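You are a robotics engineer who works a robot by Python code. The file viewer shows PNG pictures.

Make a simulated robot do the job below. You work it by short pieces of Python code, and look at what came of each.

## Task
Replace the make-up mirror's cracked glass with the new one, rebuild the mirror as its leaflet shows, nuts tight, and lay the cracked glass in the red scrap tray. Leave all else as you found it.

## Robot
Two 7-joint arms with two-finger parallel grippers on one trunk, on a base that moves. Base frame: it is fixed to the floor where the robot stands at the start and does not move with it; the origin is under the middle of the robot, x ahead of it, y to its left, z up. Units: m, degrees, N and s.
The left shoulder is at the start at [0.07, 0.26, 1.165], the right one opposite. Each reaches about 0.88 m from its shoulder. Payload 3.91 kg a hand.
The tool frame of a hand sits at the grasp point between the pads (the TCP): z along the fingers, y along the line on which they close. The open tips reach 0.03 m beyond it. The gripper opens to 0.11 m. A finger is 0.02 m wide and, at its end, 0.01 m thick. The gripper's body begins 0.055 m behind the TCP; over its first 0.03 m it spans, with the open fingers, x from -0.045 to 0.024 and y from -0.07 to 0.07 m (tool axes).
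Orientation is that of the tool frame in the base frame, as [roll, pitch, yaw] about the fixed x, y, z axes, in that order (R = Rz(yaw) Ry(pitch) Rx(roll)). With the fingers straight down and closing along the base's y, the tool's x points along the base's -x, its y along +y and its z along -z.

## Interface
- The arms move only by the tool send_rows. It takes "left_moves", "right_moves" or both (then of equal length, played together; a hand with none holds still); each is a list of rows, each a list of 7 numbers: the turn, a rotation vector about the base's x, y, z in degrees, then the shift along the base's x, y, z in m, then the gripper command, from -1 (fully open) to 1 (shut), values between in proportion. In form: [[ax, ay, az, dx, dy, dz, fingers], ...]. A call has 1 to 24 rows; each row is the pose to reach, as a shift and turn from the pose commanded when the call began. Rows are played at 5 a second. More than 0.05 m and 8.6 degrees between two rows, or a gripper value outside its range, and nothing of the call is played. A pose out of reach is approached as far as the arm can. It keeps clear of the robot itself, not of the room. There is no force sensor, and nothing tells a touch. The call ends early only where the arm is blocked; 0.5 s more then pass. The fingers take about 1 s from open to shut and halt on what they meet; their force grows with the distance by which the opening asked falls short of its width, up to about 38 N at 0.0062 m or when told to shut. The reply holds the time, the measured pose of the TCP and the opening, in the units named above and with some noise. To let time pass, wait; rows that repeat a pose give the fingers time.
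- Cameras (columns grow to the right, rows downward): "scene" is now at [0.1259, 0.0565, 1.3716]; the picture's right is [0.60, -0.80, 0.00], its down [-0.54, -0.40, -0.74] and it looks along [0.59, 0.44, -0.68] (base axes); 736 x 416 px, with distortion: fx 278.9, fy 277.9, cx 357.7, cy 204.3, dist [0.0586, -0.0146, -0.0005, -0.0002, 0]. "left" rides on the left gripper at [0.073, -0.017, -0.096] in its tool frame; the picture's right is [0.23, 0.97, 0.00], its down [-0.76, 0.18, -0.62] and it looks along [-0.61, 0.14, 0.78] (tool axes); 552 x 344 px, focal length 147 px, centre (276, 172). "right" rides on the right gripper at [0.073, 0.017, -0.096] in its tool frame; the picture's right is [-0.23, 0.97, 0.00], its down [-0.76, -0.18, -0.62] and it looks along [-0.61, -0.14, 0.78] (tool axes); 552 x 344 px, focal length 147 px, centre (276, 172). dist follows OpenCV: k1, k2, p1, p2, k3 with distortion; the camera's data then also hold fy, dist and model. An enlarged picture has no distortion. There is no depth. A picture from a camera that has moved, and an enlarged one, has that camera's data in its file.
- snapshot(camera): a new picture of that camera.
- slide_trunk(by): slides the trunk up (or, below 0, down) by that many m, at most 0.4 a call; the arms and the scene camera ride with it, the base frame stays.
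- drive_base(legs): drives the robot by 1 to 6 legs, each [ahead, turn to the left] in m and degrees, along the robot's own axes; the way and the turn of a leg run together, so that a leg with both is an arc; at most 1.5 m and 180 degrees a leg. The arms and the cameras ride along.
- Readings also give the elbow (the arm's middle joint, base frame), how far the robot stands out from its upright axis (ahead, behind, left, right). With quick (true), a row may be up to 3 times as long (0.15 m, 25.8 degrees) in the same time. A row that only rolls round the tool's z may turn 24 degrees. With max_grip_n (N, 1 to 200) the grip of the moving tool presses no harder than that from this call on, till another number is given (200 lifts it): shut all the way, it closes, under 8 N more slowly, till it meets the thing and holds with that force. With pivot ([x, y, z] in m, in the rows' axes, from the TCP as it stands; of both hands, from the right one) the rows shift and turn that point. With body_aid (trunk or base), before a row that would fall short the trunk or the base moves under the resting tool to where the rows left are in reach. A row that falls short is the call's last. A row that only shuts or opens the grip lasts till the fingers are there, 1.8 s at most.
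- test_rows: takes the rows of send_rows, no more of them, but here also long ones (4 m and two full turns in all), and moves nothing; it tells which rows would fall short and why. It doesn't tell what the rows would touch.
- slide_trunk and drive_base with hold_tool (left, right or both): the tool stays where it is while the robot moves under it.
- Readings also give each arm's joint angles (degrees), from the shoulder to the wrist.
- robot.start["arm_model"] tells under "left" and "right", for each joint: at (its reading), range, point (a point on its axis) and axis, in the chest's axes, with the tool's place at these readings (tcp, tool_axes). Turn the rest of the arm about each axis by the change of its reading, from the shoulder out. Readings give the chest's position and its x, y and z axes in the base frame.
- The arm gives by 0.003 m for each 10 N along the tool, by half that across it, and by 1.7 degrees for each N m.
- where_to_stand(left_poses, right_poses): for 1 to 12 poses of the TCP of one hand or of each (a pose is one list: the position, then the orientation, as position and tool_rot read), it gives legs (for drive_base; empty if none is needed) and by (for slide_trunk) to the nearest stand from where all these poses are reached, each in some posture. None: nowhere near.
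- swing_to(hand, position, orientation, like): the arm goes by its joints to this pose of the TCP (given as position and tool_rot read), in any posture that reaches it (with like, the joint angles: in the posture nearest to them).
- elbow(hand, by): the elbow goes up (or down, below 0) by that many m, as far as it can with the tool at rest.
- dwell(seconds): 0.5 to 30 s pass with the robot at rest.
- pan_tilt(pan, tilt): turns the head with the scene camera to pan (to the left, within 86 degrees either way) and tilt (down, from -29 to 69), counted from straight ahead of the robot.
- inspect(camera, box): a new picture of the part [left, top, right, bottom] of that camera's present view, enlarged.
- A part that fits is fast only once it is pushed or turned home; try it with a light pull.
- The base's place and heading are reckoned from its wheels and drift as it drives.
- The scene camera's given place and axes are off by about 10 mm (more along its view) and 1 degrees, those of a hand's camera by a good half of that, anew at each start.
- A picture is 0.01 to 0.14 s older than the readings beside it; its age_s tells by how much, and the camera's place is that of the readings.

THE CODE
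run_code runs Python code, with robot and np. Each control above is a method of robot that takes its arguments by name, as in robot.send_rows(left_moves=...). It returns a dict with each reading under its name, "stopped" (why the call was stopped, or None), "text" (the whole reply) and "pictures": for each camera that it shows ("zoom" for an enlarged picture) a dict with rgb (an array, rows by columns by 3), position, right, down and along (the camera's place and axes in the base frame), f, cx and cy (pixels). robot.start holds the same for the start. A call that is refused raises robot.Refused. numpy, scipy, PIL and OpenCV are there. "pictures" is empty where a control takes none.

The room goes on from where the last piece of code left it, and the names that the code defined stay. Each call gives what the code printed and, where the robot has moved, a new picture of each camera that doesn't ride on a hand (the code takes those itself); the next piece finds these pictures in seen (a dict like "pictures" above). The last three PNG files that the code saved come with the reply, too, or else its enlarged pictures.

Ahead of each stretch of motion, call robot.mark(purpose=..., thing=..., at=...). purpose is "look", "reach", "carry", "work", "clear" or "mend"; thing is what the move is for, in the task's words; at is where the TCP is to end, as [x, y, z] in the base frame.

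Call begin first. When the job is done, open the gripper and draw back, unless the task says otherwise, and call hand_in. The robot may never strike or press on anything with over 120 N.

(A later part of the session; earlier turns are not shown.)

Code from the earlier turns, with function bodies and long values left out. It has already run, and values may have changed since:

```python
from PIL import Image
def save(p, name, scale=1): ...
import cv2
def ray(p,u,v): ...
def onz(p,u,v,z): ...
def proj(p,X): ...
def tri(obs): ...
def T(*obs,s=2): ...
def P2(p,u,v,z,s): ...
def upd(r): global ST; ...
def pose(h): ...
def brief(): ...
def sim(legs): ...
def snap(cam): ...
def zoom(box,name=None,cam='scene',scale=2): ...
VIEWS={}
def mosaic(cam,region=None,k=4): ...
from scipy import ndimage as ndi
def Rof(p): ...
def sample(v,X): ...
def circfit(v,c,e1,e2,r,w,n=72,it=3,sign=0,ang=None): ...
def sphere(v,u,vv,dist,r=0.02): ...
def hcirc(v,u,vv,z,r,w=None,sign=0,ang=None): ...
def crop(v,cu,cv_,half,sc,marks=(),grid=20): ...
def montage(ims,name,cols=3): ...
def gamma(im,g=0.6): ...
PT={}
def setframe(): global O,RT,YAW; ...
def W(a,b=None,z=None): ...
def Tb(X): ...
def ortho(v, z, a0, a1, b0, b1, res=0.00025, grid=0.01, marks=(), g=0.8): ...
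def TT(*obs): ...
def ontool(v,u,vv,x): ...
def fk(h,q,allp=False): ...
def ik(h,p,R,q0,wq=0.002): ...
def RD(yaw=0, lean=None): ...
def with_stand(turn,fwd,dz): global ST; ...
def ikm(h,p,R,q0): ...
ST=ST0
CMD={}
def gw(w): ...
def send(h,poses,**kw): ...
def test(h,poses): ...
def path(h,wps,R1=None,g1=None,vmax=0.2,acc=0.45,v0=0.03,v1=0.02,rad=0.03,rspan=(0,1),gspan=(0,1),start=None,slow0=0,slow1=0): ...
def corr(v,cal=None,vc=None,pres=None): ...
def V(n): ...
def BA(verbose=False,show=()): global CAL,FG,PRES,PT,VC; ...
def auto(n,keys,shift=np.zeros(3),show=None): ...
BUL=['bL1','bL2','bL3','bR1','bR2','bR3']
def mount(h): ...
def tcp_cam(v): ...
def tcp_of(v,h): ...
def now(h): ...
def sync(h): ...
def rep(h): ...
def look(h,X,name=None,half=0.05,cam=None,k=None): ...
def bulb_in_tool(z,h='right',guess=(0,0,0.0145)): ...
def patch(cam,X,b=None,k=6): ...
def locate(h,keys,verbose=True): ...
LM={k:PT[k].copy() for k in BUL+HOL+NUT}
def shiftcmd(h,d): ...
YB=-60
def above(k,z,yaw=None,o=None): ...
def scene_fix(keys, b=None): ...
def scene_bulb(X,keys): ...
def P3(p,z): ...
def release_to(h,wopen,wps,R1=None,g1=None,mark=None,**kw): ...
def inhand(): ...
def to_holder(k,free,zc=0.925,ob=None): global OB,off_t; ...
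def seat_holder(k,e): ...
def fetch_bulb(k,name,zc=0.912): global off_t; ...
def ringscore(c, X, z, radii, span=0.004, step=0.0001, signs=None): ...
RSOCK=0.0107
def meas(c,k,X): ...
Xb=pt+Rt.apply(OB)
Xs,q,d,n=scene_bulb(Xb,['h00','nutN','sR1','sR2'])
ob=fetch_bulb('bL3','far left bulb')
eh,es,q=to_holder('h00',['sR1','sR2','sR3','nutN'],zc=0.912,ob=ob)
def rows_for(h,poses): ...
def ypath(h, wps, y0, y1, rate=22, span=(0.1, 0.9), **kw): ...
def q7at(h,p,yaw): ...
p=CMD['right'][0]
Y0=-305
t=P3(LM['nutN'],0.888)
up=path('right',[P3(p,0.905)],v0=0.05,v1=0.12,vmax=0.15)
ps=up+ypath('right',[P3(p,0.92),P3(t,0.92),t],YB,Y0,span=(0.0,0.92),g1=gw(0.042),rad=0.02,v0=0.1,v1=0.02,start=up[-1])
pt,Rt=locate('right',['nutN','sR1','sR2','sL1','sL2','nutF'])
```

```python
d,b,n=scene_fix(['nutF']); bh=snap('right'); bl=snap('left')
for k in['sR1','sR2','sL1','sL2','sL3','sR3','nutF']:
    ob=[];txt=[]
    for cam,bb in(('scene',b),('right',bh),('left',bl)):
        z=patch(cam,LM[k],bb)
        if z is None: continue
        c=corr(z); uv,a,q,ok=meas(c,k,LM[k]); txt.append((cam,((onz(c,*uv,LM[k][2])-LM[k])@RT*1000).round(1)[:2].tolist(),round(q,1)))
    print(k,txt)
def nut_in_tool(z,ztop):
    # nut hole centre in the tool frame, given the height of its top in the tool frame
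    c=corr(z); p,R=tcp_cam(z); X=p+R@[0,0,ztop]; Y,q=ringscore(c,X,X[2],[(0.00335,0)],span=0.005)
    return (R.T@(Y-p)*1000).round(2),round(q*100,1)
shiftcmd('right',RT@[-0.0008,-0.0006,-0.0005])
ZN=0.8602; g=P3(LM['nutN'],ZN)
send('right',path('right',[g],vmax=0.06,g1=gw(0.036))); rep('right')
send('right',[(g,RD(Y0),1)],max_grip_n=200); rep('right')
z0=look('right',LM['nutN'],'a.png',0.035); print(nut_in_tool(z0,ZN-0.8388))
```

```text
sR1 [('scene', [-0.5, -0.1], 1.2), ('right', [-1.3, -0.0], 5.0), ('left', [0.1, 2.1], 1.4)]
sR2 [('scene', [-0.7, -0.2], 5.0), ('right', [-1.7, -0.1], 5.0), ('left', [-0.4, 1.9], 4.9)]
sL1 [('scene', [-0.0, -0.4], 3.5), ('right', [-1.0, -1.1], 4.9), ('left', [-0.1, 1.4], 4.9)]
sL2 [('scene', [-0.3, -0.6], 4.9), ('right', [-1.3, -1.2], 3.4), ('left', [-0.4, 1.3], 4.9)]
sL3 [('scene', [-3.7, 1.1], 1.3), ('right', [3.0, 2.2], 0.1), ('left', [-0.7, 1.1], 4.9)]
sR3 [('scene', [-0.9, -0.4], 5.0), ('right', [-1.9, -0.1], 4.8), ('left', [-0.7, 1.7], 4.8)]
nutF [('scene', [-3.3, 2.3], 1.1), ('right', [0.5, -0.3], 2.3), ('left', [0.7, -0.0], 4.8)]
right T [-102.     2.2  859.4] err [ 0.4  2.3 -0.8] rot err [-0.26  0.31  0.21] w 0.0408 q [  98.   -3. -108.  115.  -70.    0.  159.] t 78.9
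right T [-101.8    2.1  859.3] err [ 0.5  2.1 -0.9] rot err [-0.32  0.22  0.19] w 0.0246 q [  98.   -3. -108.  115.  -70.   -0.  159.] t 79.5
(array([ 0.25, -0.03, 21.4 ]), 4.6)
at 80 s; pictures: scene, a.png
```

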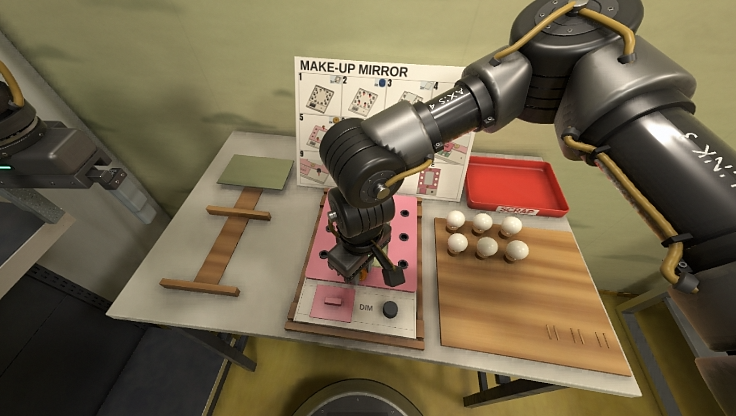

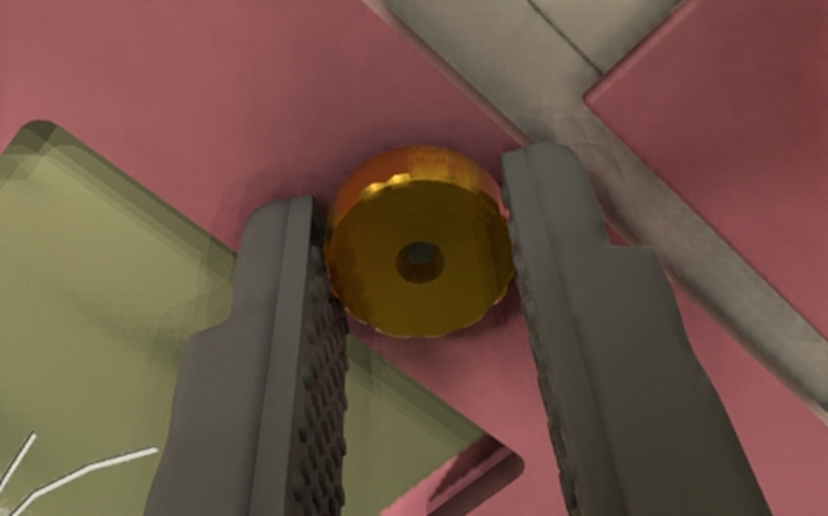

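```python
for k,dd in dict(sR1=(-0.6,-0.0),sR2=(-0.7,0.0),sR3=(-0.8,0.0),sL1=(-0.2,-0.3),sL2=(-0.4,-0.4),sL3=(-0.6,-0.4)).items(): LM[k]=LM[k]+RT@[dd[0]/1000,dd[1]/1000,0]
def turn(h,p,y0,y1,z0,z1,grip,rate=23,soft=True):
    n=int(np.ceil(abs(y1-y0)/rate))+(1 if soft else 0)
    w=np.ones(n)
    if soft: w[0]=0.35; w[1]=0.7
    f=np.cumsum(w)/w.sum()
    return [(P3(p,z0+(z1-z0)*x),RD(y0+(y1-y0)*x),grip) for x in f]
def nut_z(k,dz0=0.002):
    # height of the nut's top from the head camera, the nut being on its stud's axis
    d,b,n=scene_fix([s for s in('sL1','sR1','sL2','sR2','sL3','sR3')]); c=corr(patch('scene',LM[k],b)); c['position']=c['position']+d
    return c
robot.mark(purpose='work',thing='near nut',at=P3(g,ZN+0.002).tolist())
ps=turn('right',g,Y0,15,ZN,ZN+0.002,1); print(len(ps),test('right',ps))
send('right',ps,quick=True); rep('right')
pt,Rt=locate('right',['sR1','sR2','sL1','sL2'])
z1=look('right',LM['nutN'],'a.png',0.035); print(nut_in_tool(z1,ZN-0.8388)); s1_=look('right',LM['nutN'],'b.png',cam='scene');l1=look('left',LM['nutN'],'c.png',0.04)
```

```text
15 every row is in reach
right T [-101.1    0.3  860.3] err [ 1.3  0.3 -1.9] rot err [ 0.08 -0.04  0.18] w 0.0246 q [ 113.  -10. -126.  117.  -46.    4. -156.] t 83.0
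   sR1 [0.  0.8] 0.0107 4.92 
   sR2 [-0.1  0.7] 0.0107 4.73 
   sL1 [-0.2 -0.4] 0.0107 4.92 
   sL2 [ 0.9 -2.8] 0.0107 0.15 REJ
true right [-101.7   -0.   861.1] true-cmd [ 0.6 -0.  -1.1] true-read [-0.6 -0.3  0.8] [ 0.04  0.03 -0.03] n 3 res 0.6
(array([ 0.12, -0.1 , 21.4 ]), 4.9)
at 83 s; pictures: scene, a.png, b.png, c.png
```

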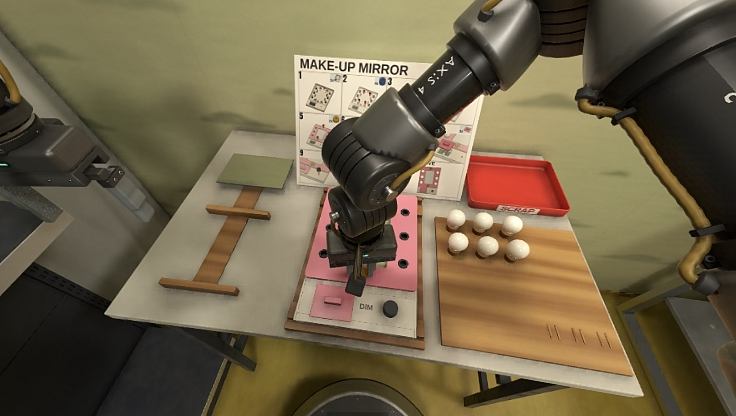

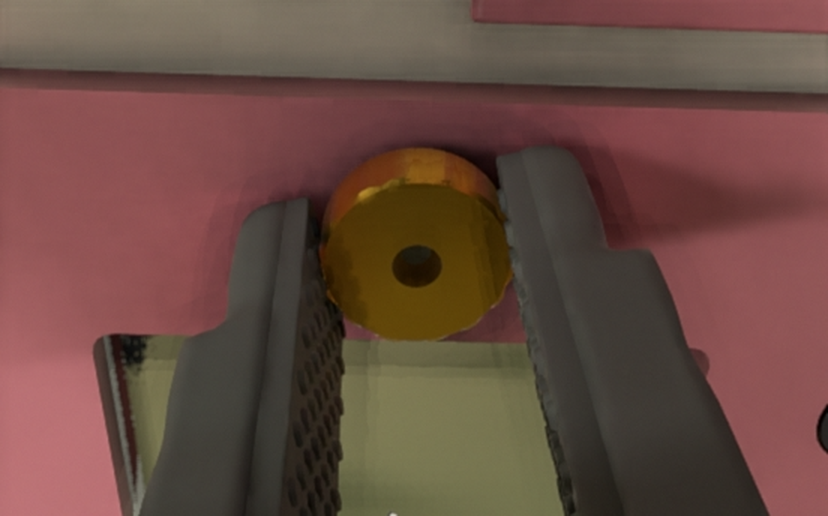

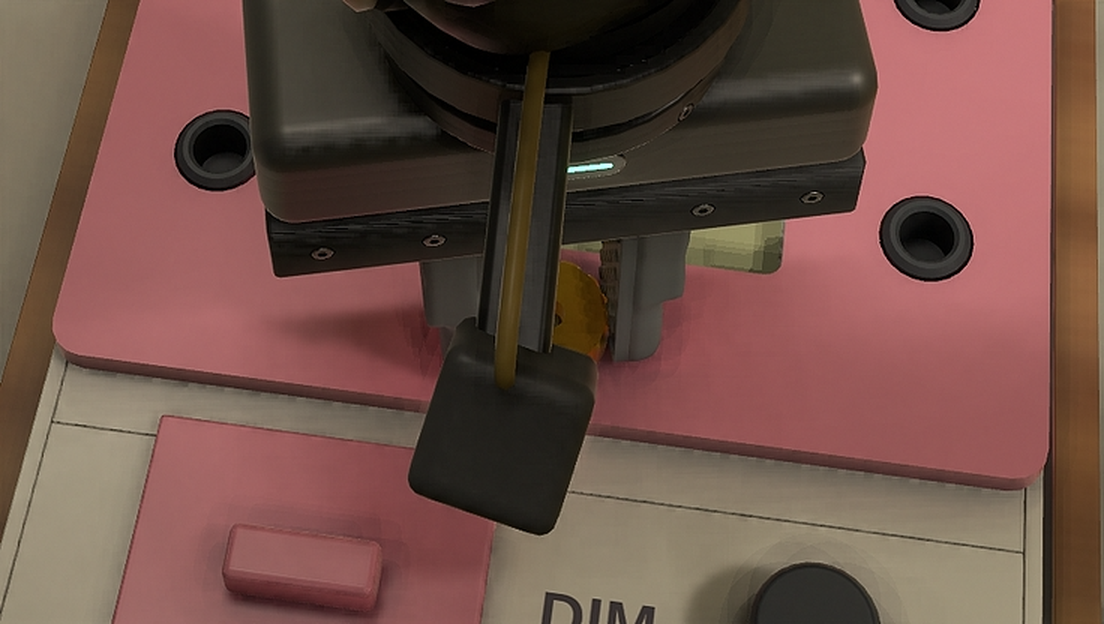

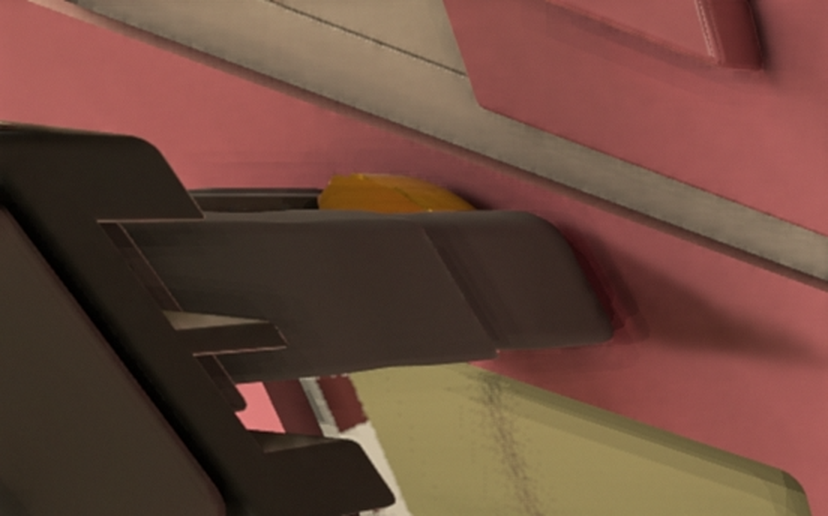

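```python
def stroke(k,ya,yb,z0,z1,wo=0.034,zgrip=None,force=200):
    # open, wind back from the present yaw yb to ya, grip, turn to yb
    p=P3(LM[k],0); pc,R=CMD['right']
    ps=[(pc,R,gw(wo))]+turn('right',p,yb,ya,pc[2],z0,gw(wo),rate=25,soft=False)
    send('right',ps,quick=True)
    send('right',[(P3(p,z0),RD(ya),1)],max_grip_n=force); w=ST['right_gripper_width']
    send('right',turn('right',p,ya,yb,z0,z1,1,rate=24),quick=True); print('gripped at',w); rep('right')
stroke('nutN',Y0,15,ZN+0.001,ZN+0.0042)
pt,Rt=locate('right',['sR1','sR2','sL1'])
z1=look('right',LM['nutN'],'a.png',0.035); print(nut_in_tool(z1,ZN-0.8388))
```

```text
gripped at 0.0247
right T [-102.7   -0.1  862.3] err [-0.3 -0.1 -2.1] rot err [-0.1  -0.06 -0.04] w 0.0246 q [ 112.  -10. -126.  117.  -45.    4. -156.] t 90.7
   sR1 [-0.1 -0.5] 0.0107 5.0 
   sR2 [ 0.6 -0.7] 0.0107 4.8 
   sL1 [-0.4  0.2] 0.0107 4.99 
true right [-102.     0.1  861.7] true-cmd [ 0.4  0.1 -2.7] true-read [ 0.7  0.1 -0.6] [ 0.05  0.03 -0.02] n 3 res 0.7
(array([-0.24, -0.09, 21.4 ]), 4.9)
at 91 s; pictures: scene, a.png
```

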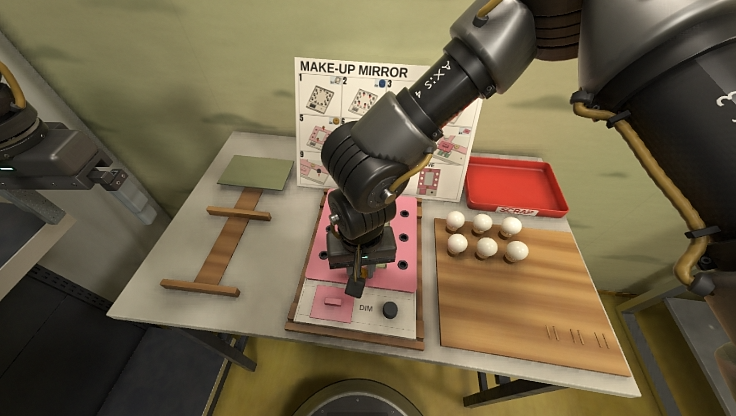

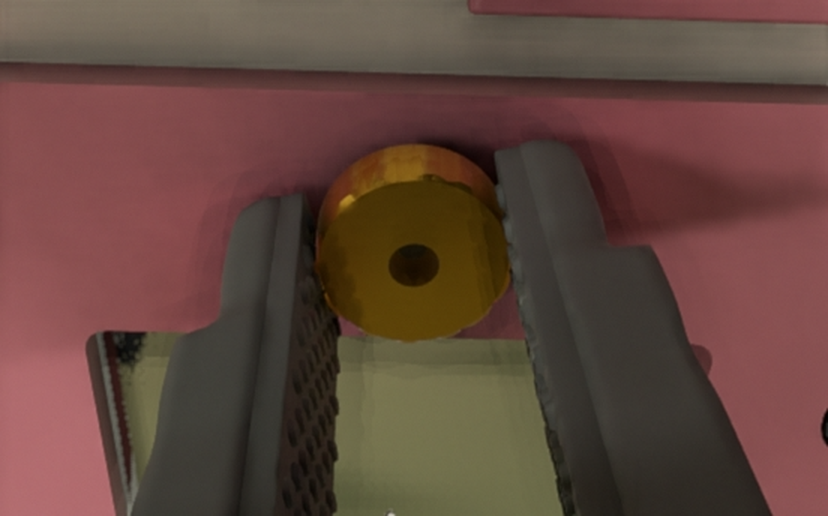

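```python
stroke('nutN',Y0,15,ZN+0.0022,ZN+0.0052)
pt,Rt=locate('right',['sR1','sR2','sL1'])
z1=look('right',LM['nutN'],'a.png',0.035); print(nut_in_tool(z1,ZN-0.8388))
```

```text
gripped at 0.0243
right T [-100.7    1.1  863. ] err [ 1.7  1.1 -2.4] rot err [-0.17  0.04 -0.05] w 0.0243 q [ 113.  -10. -126.  117.  -46.    4. -156.] t 98.4
   sR1 [1.2 1. ] 0.0107 5.0 
   sR2 [1.6 0.7] 0.0107 4.83 
   sL1 [0.9 0.7] 0.0107 4.98 
true right [-101.9    0.2  863.1] true-cmd [ 0.5  0.2 -2.3] true-read [-1.2 -0.9  0.1] [ 0.05  0.04 -0.03] n 3 res 0.9
(array([ 0.21, -0.05, 21.4 ]), 4.9)
at 98 s; pictures: scene, a.png
```

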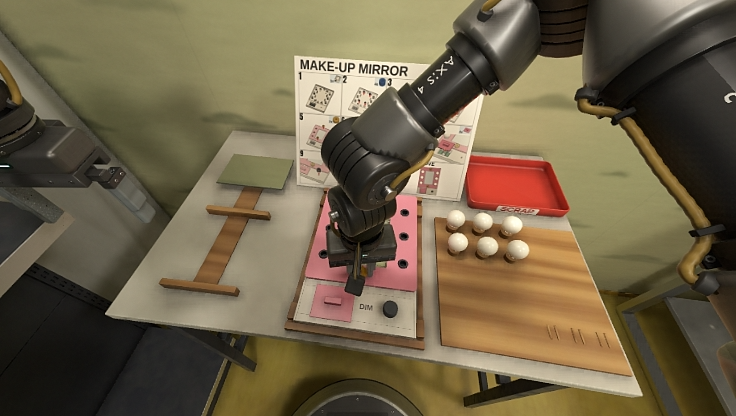

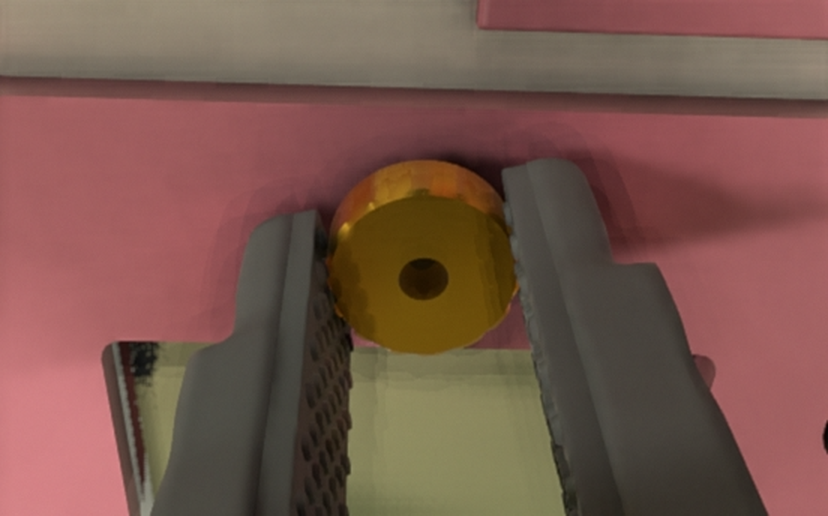

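```python
nstroke=3; zt=0.8631
for i in range(2):
    stroke('nutN',Y0,15,zt,zt+0.0035); nstroke+=1
    pt,Rt=locate('right',['sR1','sR2','sL1'],verbose=False); zt=pt[2]
    z1=look('right',LM['nutN'],'a.png',0.035); print(nstroke,nut_in_tool(z1,ZN-0.8388))
    if pt[2]-CMD['right'][0][2]>-0.0012: print('free?'); break
```

```text
gripped at 0.0247
right T [-100.6    0.7  863.8] err [ 1.8  0.7 -2.8] rot err [-0.07  0.05  0.12] w 0.0247 q [ 113.  -10. -126.  117.  -45.    4. -156.] t 106.4
true right [-102.1   -0.1  863.5] true-cmd [ 0.3 -0.1 -3.1] true-read [-1.5 -0.9 -0.4] [ 0.08  0.03 -0.08] n 3 res 0.8
4 (array([-0.32, -0.15, 21.4 ]), 4.9)
gripped at 0.0247
right T [-102.1    1.2  866.2] err [ 0.3  1.2 -0.8] rot err [-0.17  0.23  0.16] w 0.0247 q [ 113.  -10. -125.  117.  -45.    5. -156.] t 114.1
true right [-102.4    0.5  866.4] true-cmd [-0.1  0.6 -0.6] true-read [-0.3 -0.6  0.2] [ 0.03  0.02 -0.02] n 3 res 0.4
5 (array([-0.74, -0.06, 21.4 ]), 4.8)
free?
at 114 s; pictures: scene, a.png
```

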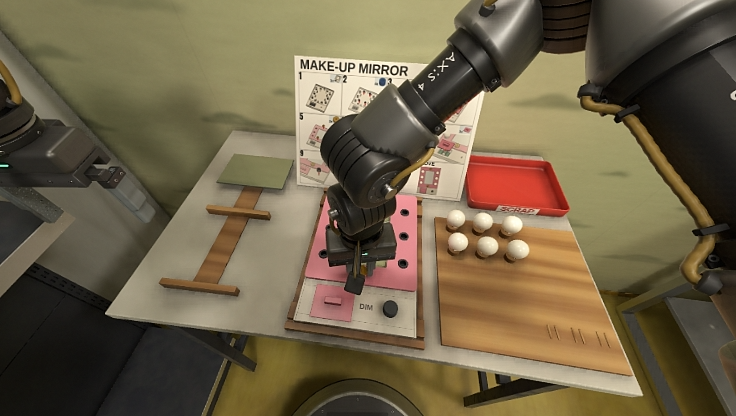

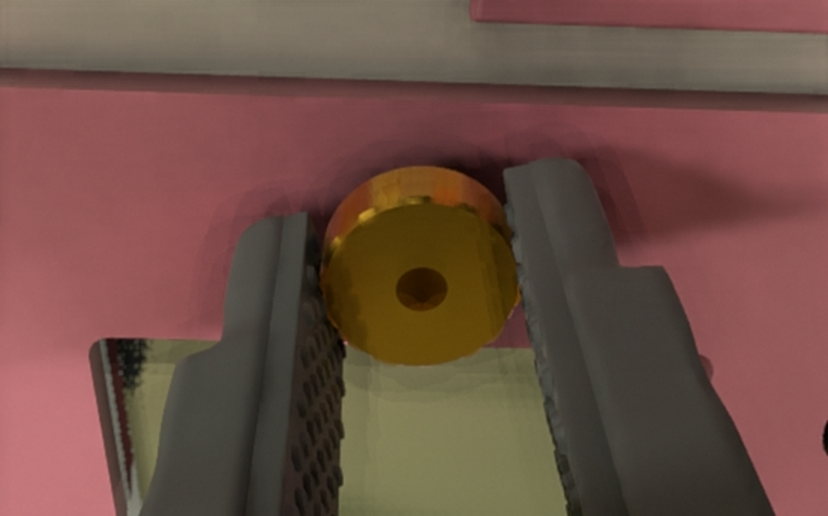

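```python
p=CMD['right'][0]
send('right',[(P3(p,z),RD(15),1) for z in(0.869,0.872)]); e=rep('right'); assert e[2]>-3
NP={'nutN':W(-0.105,-0.205,0.8046),'nutF':W(-0.105,-0.275,0.8046)}
t=P3(NP['nutN'],0.8348)
robot.mark(purpose='carry',thing='near nut to the board',at=t.tolist())
p=CMD['right'][0]
up=path('right',[P3(p,0.882)],v0=0.04,v1=0.09,vmax=0.1)
ps=up+ypath('right',[P3(p,0.895),P3(t,0.895),P3(t,0.843)],15,-150,span=(0,0.9),rad=0.02,v0=0.09,v1=0.035,start=up[-1])
ps+=[(P3(t,z),RD(-150),1) for z in(0.839,0.8362,0.8348)]
print(len(ps),test('right',ps)); send('right',ps,quick=True); rep('right')
z1=look('right',P3(t,0.81),'a.png',0.035); print(nut_in_tool(z1,0.02)); s1_=look('right',P3(t,0.81),'b.png',cam='scene'); s2_=look('right',LM['nutN'],'c.png',cam='scene',half=0.03)
```

```text
right T [-101.8    1.8  871.1] err [ 0.6  1.8 -0.9] rot err [-0.18  0.33  0.03] w 0.0247 q [ 114.   -9. -125.  117.  -46.    6. -156.] t 115.0
14 every row is in reach
right T [-105.5 -204.3  841.1] err [-0.5  0.7  6.3] rot err [ 0.2  -0.36  0.06] w 0.0247 q [ 102.   24. -126.  140.  -60.  -15.   -5.] t 118.1
(array([ 0.07,  0.01, 20.  ]), 3.2)
at 118 s; pictures: scene, a.png, b.png, c.png
```

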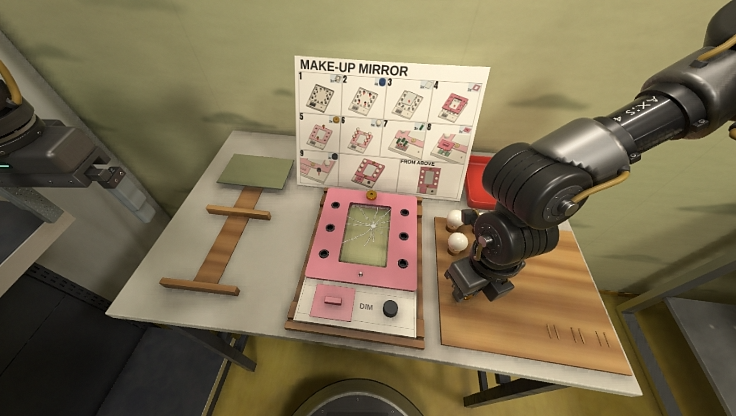

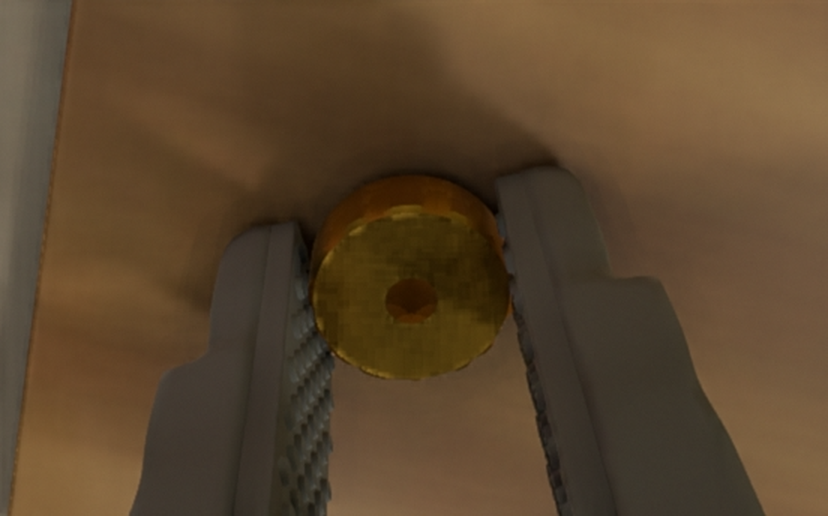

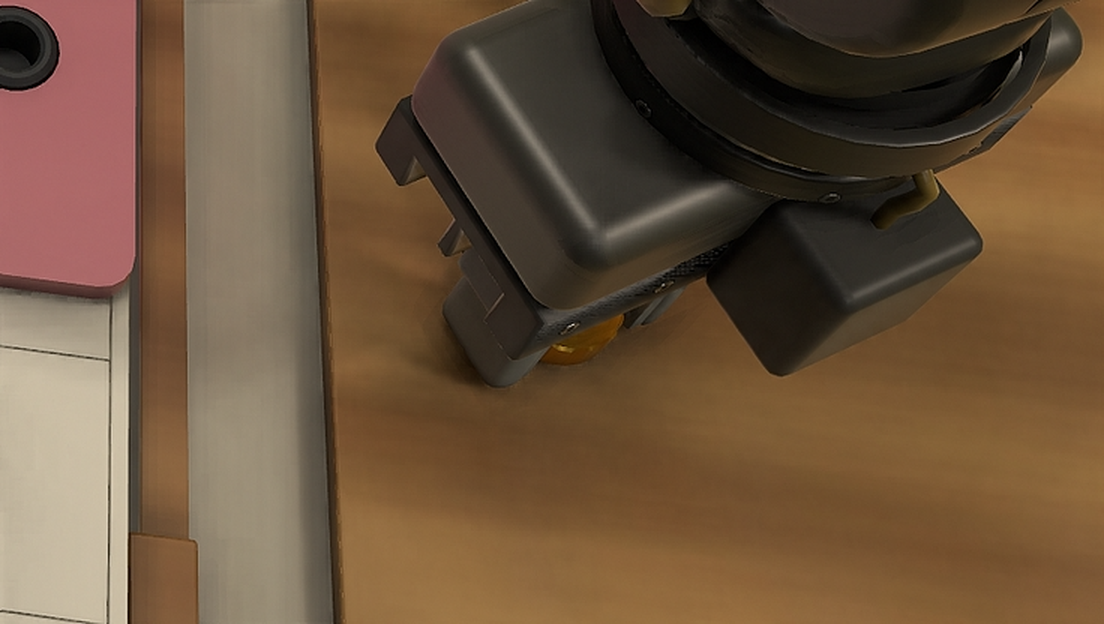

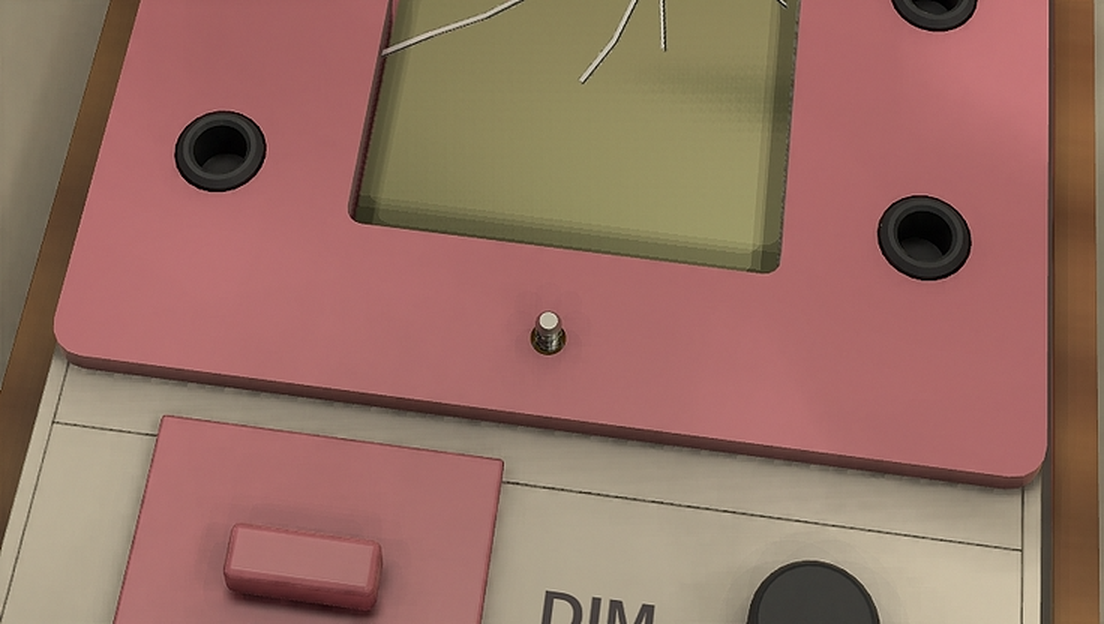

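```python
brief()
pt,Rt=locate('right',['sR1','sR2','sR3','sL1'])
ims=[]
for n in('S2','S3','R2','R3','L2','R4'):
    v=V(n); X=PT['h10']; marks=[]
    for z in(0.8046,0.8106):
        th=np.linspace(0,2*np.pi,9)[:-1]; marks+=proj(v,np.stack([X[0]+0.0113*np.cos(th),X[1]+0.0113*np.sin(th),np.full(8,z)],1)).tolist()
    c=proj(v,X-[0,0,0.006])[0]; ims.append(ortho(v,0.8046,0.025,0.095,-0.22,-0.15,res=0.00015,marks=[(0.0502,-0.1908)]))
montage(ims,'a.png')
```

```text
left [0.3934, 0.6484, 1.0606] [-179.9, -0.1, -155.0] w 0.1103 q [-22.1, 136.6, 31.0, 137.1, -56.5, 27.5, 167.4]
right [0.6075, 0.1369, 0.8386] [179.9, -0.4, 47.3] w 0.0247 q [102.5, 24.4, -126.2, 139.5, -60.5, -15.2, -5.0]
t 118.1 stopped None chest [0.21, 0.1813, 1.1634] base [0.2147, 0.1797, 25.1]
   sR1 [-1.   1.9] 0.0107 4.05 
true right [-104.8 -205.2  840. ] true-cmd [ 0.2 -0.2  5.2] true-read [ 0.7 -0.8 -1.1] [-0.01  0.   -0.01] n 1 res 0.0
at 118 s; pictures: a.png
```

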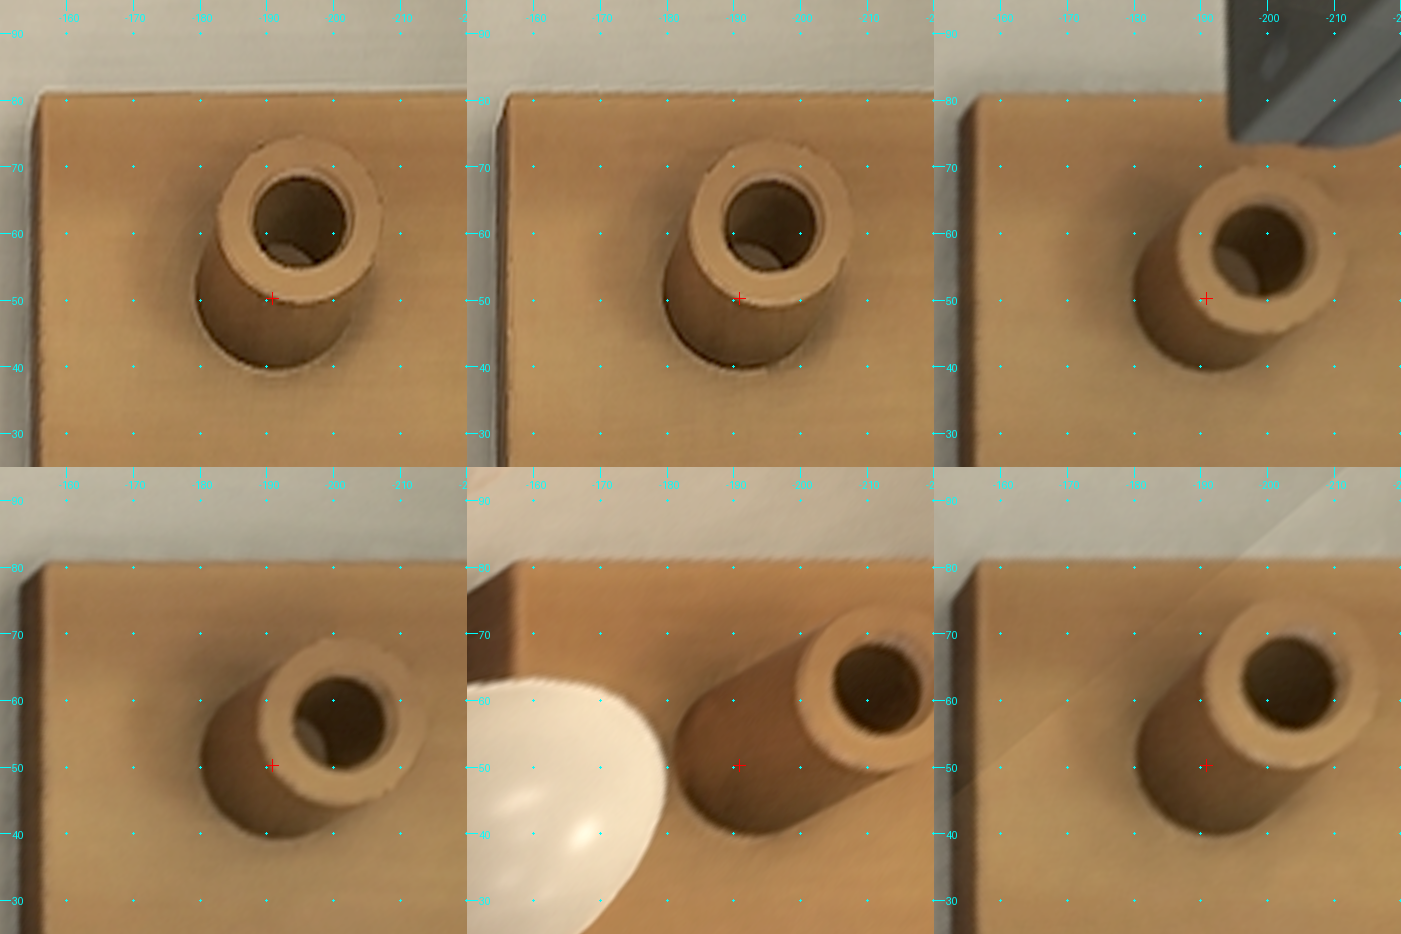

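```python
d,b,n=scene_fix(['sR1','sR2','sR3']); print(d,n)
c=corr(patch('scene',P3(t,0.81),b)); c['position']=c['position']+d
p,R=now('right'); w=ST['right_gripper_width']/2+0.0008
mk=[]
for z in(0.840,):
    pp=P3(CMD['right'][0],z)
    mk+=proj(c,np.array([pp+R.apply([x,y,0.03]) for x in(-0.0096,0.0096) for y in(w,w+0.009,-w,-w-0.009)])).tolist()
    th=np.linspace(0,2*np.pi,17)[:-1]; mk+=proj(c,np.stack([pp[0]+0.013*np.cos(th),pp[1]+0.013*np.sin(th),np.full(16,z-0.0303)],1)).tolist()
cc=proj(c,P3(t,0.81))[0]; gamma(crop(c,cc[0],cc[1],80,7,mk,20)).save('a.png')
print(proj(c,P3(t,0.81))-proj(c,P3(t,0.811)))
ims=[]
for n in('S3','R2','L2'): ims.append(ortho(V(n),0.8064,-0.225,-0.165,-0.19,-0.13,res=0.00015))
montage(ims,'b.png')
```

```text
[-0.0001 -0.0002  0.    ] 3
[[-0.8972  1.1457]]
at 118 s; pictures: a.png, b.png
```

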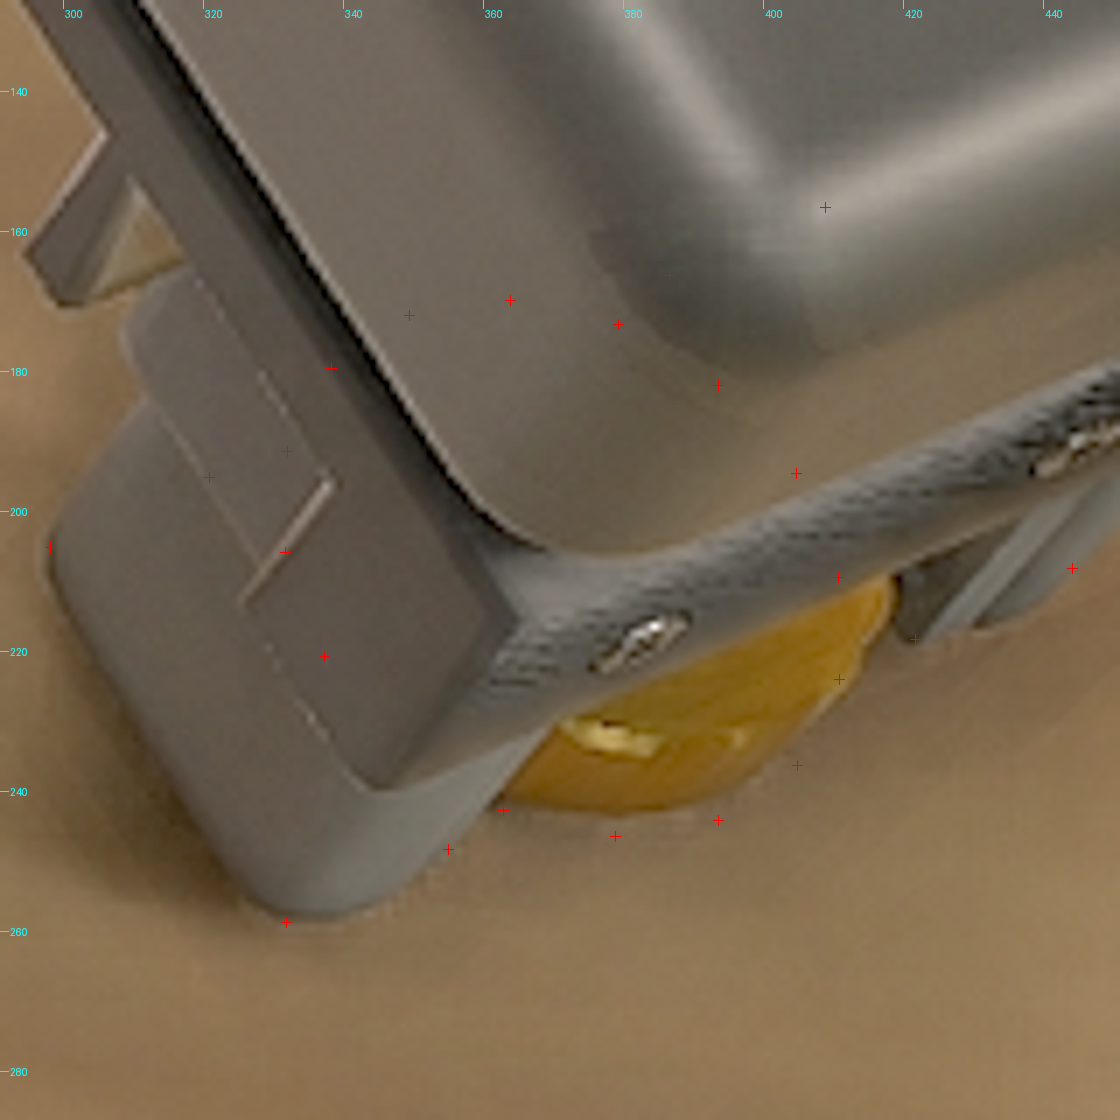

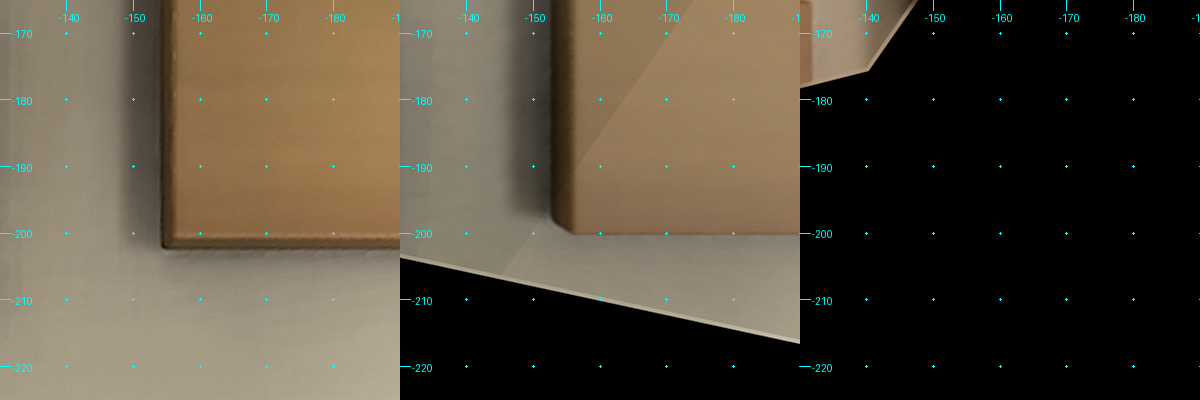

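```python
r=send('right',[(P3(t,0.8348),RD(-150),1)]*2); print(r['text']); rep('right')
pt,Rt=locate('right',['sR1','sR2','sR3','sL1'])
z1=look('right',P3(t,0.81),'a.png',0.035); print(nut_in_tool(z1,0.02))
```

```text
time_s: 118.5
left_position: [0.3934, 0.6485, 1.0604]
left_tool_rot: [-179.9, -0.1, -155.0]
left_gripper_width: 0.1103
left_joint angles: [-22.1, 136.6, 31.0, 137.1, -56.5, 27.5, 167.4]
left_elbow: [0.1757, 0.7274, 1.4169]
right_position: [0.6075, 0.137, 0.8386]
right_tool_rot: [179.9, -0.4, 47.4]
right_gripper_width: 0.0247
right_joint angles: [102.5, 24.4, -126.2, 139.6, -60.5, -15.2, -4.9]
right_elbow: [0.7559, 0.0037, 1.223]
right joints allow a turn about the tool's z of: [180.0, -160.0]
trunk travel left (down, up): [-0.675, 0.265]
robot x, y, heading: [0.2147, 0.1797, 25.1]
stands out: [0.487, 0.284, 0.589, 0.472]
chest position: [0.21, 0.1813, 1.1632]
chest axes: [[0.9067, 0.4218, 0.0006], [-0.4218, 0.9067, -0.0004], [-0.0007, 0.0001, 1.0]]
head pan, tilt: [0.0, 52.0]
right T [-105.6 -204.3  841.1] err [-0.6  0.7  6.3] rot err [ 0.19 -0.37  0.07] w 0.0247 q [ 102.   24. -126.  140.  -60.  -15.   -5.] t 118.5
   sR1 [-1.   1.8] 0.0107 4.08 
true right [-104.8 -205.1  840. ] true-cmd [ 0.2 -0.1  5.2] true-read [ 0.7 -0.8 -1. ] [-0.01  0.   -0.01] n 1 res 0.0
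(array([ 0.07,  0.  , 20.  ]), 3.6)
at 119 s; pictures: scene, a.png
```

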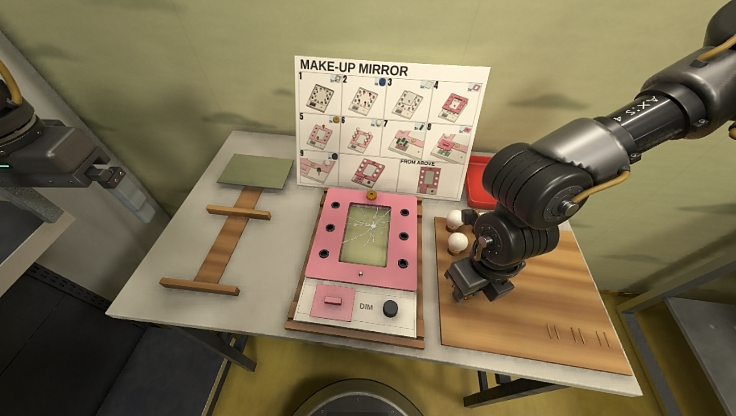

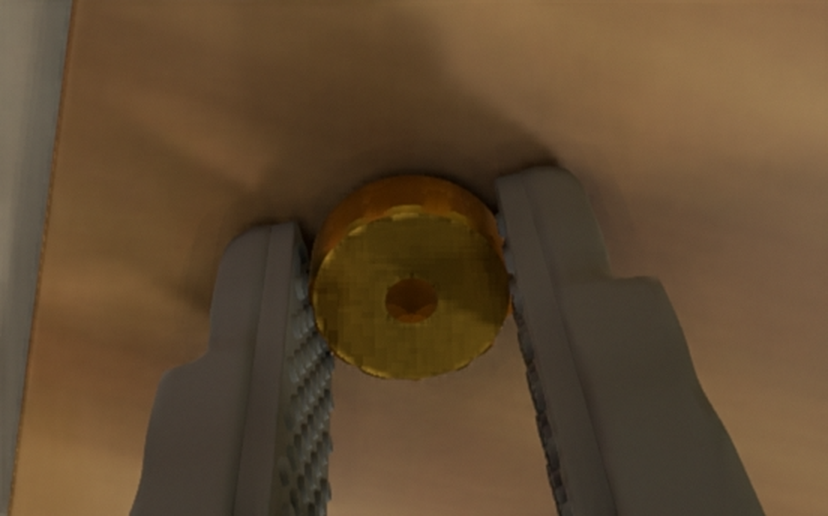

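```python
VIEWS['R5']=mosaic('right',[0,0,552,230],k=4)
v=V('R5'); print(Tb(v['position'])*1000)
montage([ortho(v,0.8064,-0.24,0.06,-0.42,-0.10,res=0.0004,grid=0.02,g=0.6),ortho(V('S3'),0.8064,-0.24,0.06,-0.42,-0.10,res=0.0004,grid=0.02)],'a.png')
Image.fromarray(v['rgb'][:920]).resize((1656,690)).save('b.png')
```

```text
[ -40.0861 -177.4757  931.5391]
at 119 s; pictures: a.png, b.png
```

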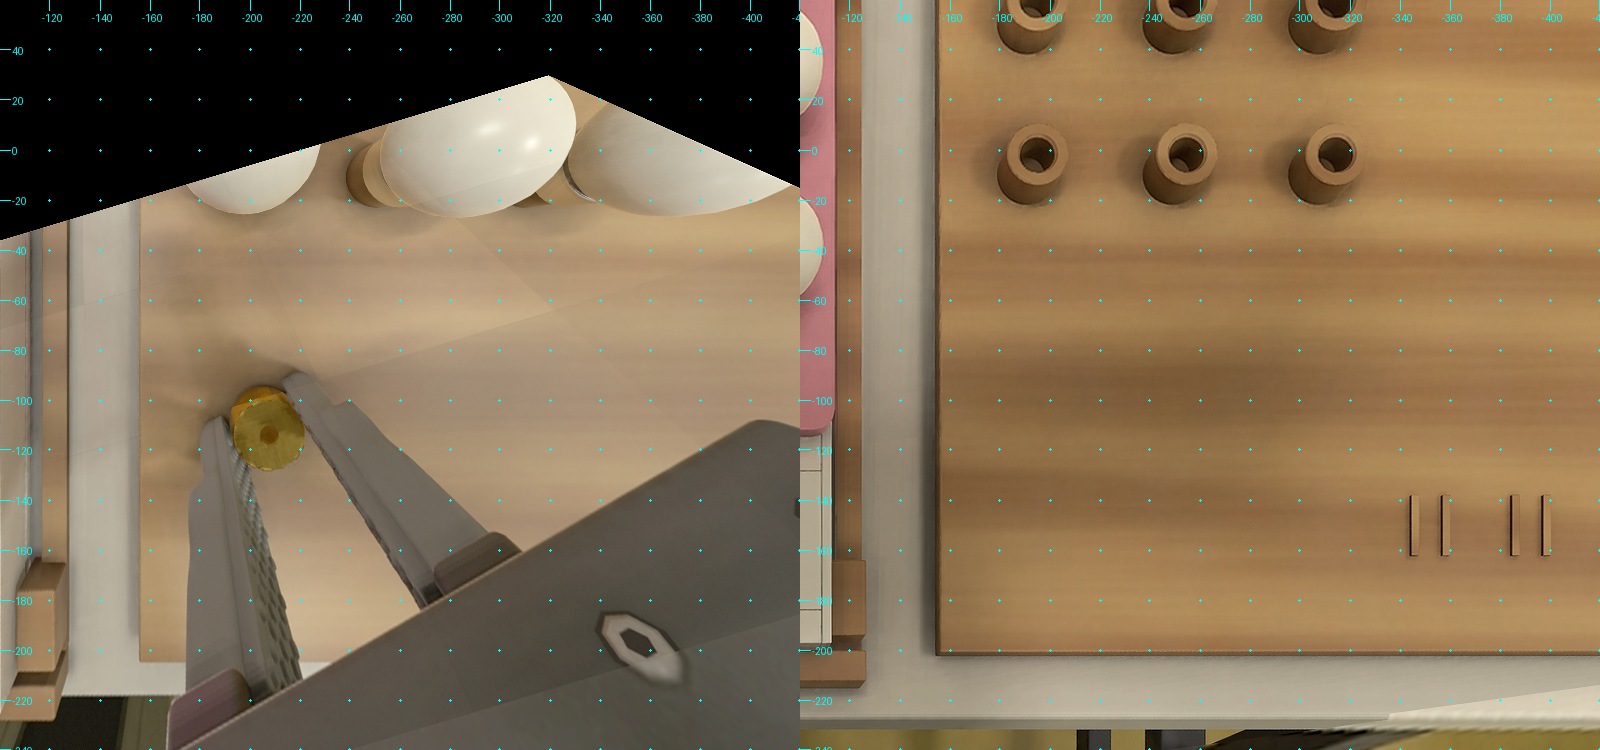

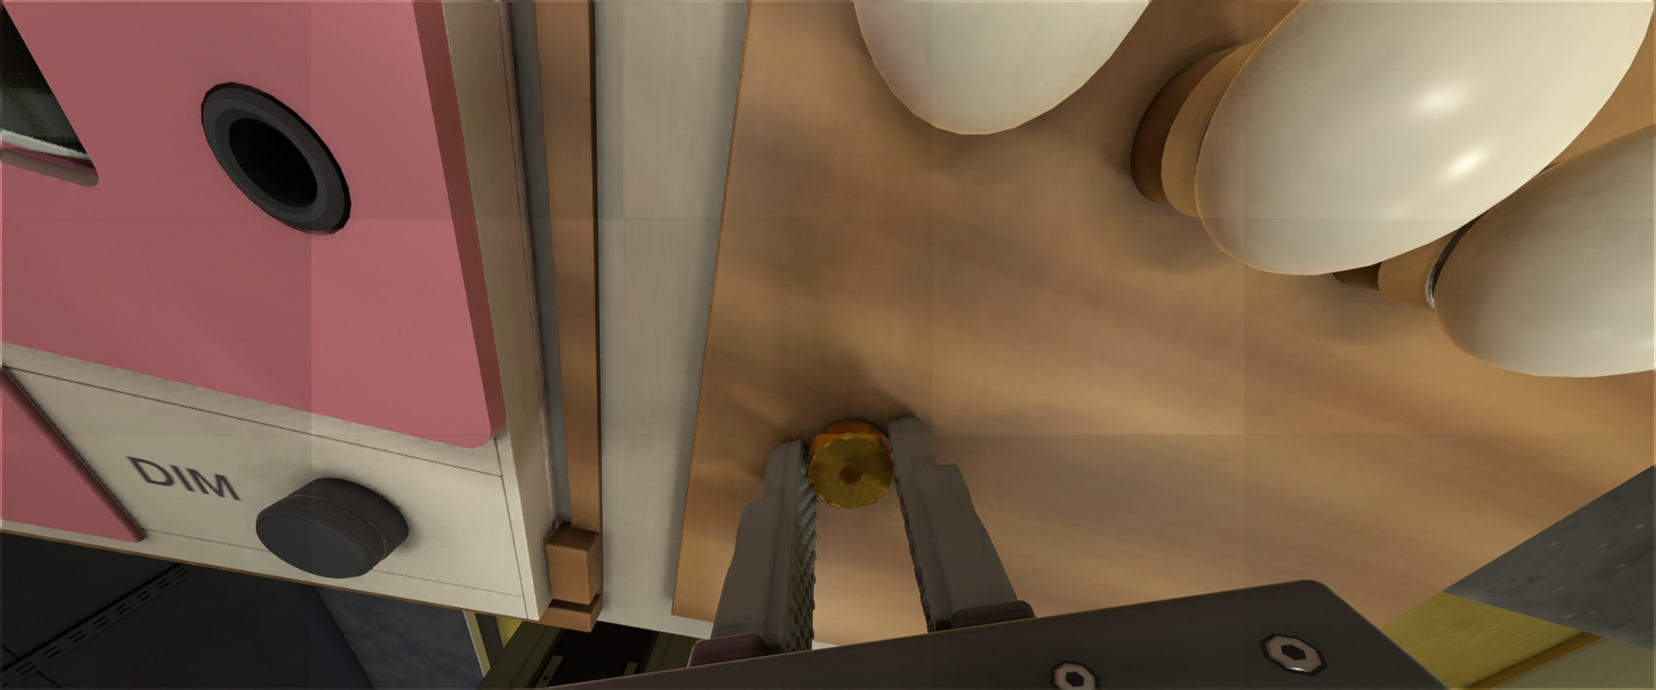

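```python
ZBOARD=0.8375
p=CMD['right'][0]; print(q7at('right',P3(LM['nutF'],0.86),-150))
robot.mark(purpose='clear',thing='near nut on the board',at=P3(p,0.9).tolist())
send('right',[(P3(p,0.8372),RD(-150),1),(P3(p,0.8378),RD(-150),gw(0.04)),(P3(p,0.838),RD(-150),gw(0.04))])
YF0=-345; t=P3(LM['nutF'],0.885)
robot.mark(purpose='reach',thing='far nut',at=P3(t,0.86).tolist())
up=path('right',[P3(p,0.875)],v0=0.04,v1=0.12,vmax=0.15)
ps=up+ypath('right',[P3(p,0.91),P3(t,0.91),t],-150,YF0,span=(0.0,0.85),rad=0.022,v0=0.12,v1=0.02,start=up[-1])
print(len(ps),test('right',ps))
r=send('right',ps,quick=True); rep('right'); print([l for l in r['text'].split('\n') if 'allow' in l])
pt,Rt=locate('right',['nutF','sR3','sL3','sR2','sL2'])
z1=look('right',LM['nutF'],'a.png',0.05); s1_=look('right',NP['nutN'],'b.png',cam='scene',half=0.04)
```

```text
(array([ 100.,   -3., -121.,   73.,  -62.,   19.,  -35.]), np.float64(0.0003273104500745005))
15 every row is in reach
right T [102.9   0.7 885.1] err [0.5 0.7 0.1] rot err [-0.32  0.33 -0.17] w 0.0398 q [ 100.   -2. -115.   72.  -69.   18.  157.] t 123.0
["right joints allow a turn about the tool's z of: [20.0, -350.0]"]
   nutF [0.1 1.5] 0.0034 4.81 
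   sR3 [0.2 1.5] 0.0107 4.95 
   sL3 [0.1 1.3] 0.0107 4.94 
true right [102.7  -0.8 885.2] true-cmd [ 0.3 -0.8  0.2] true-read [-0.2 -1.5  0.2] [ 0.01 -0.   -0.04] n 3 res 0.3
at 123 s; pictures: scene, a.png, b.png
```

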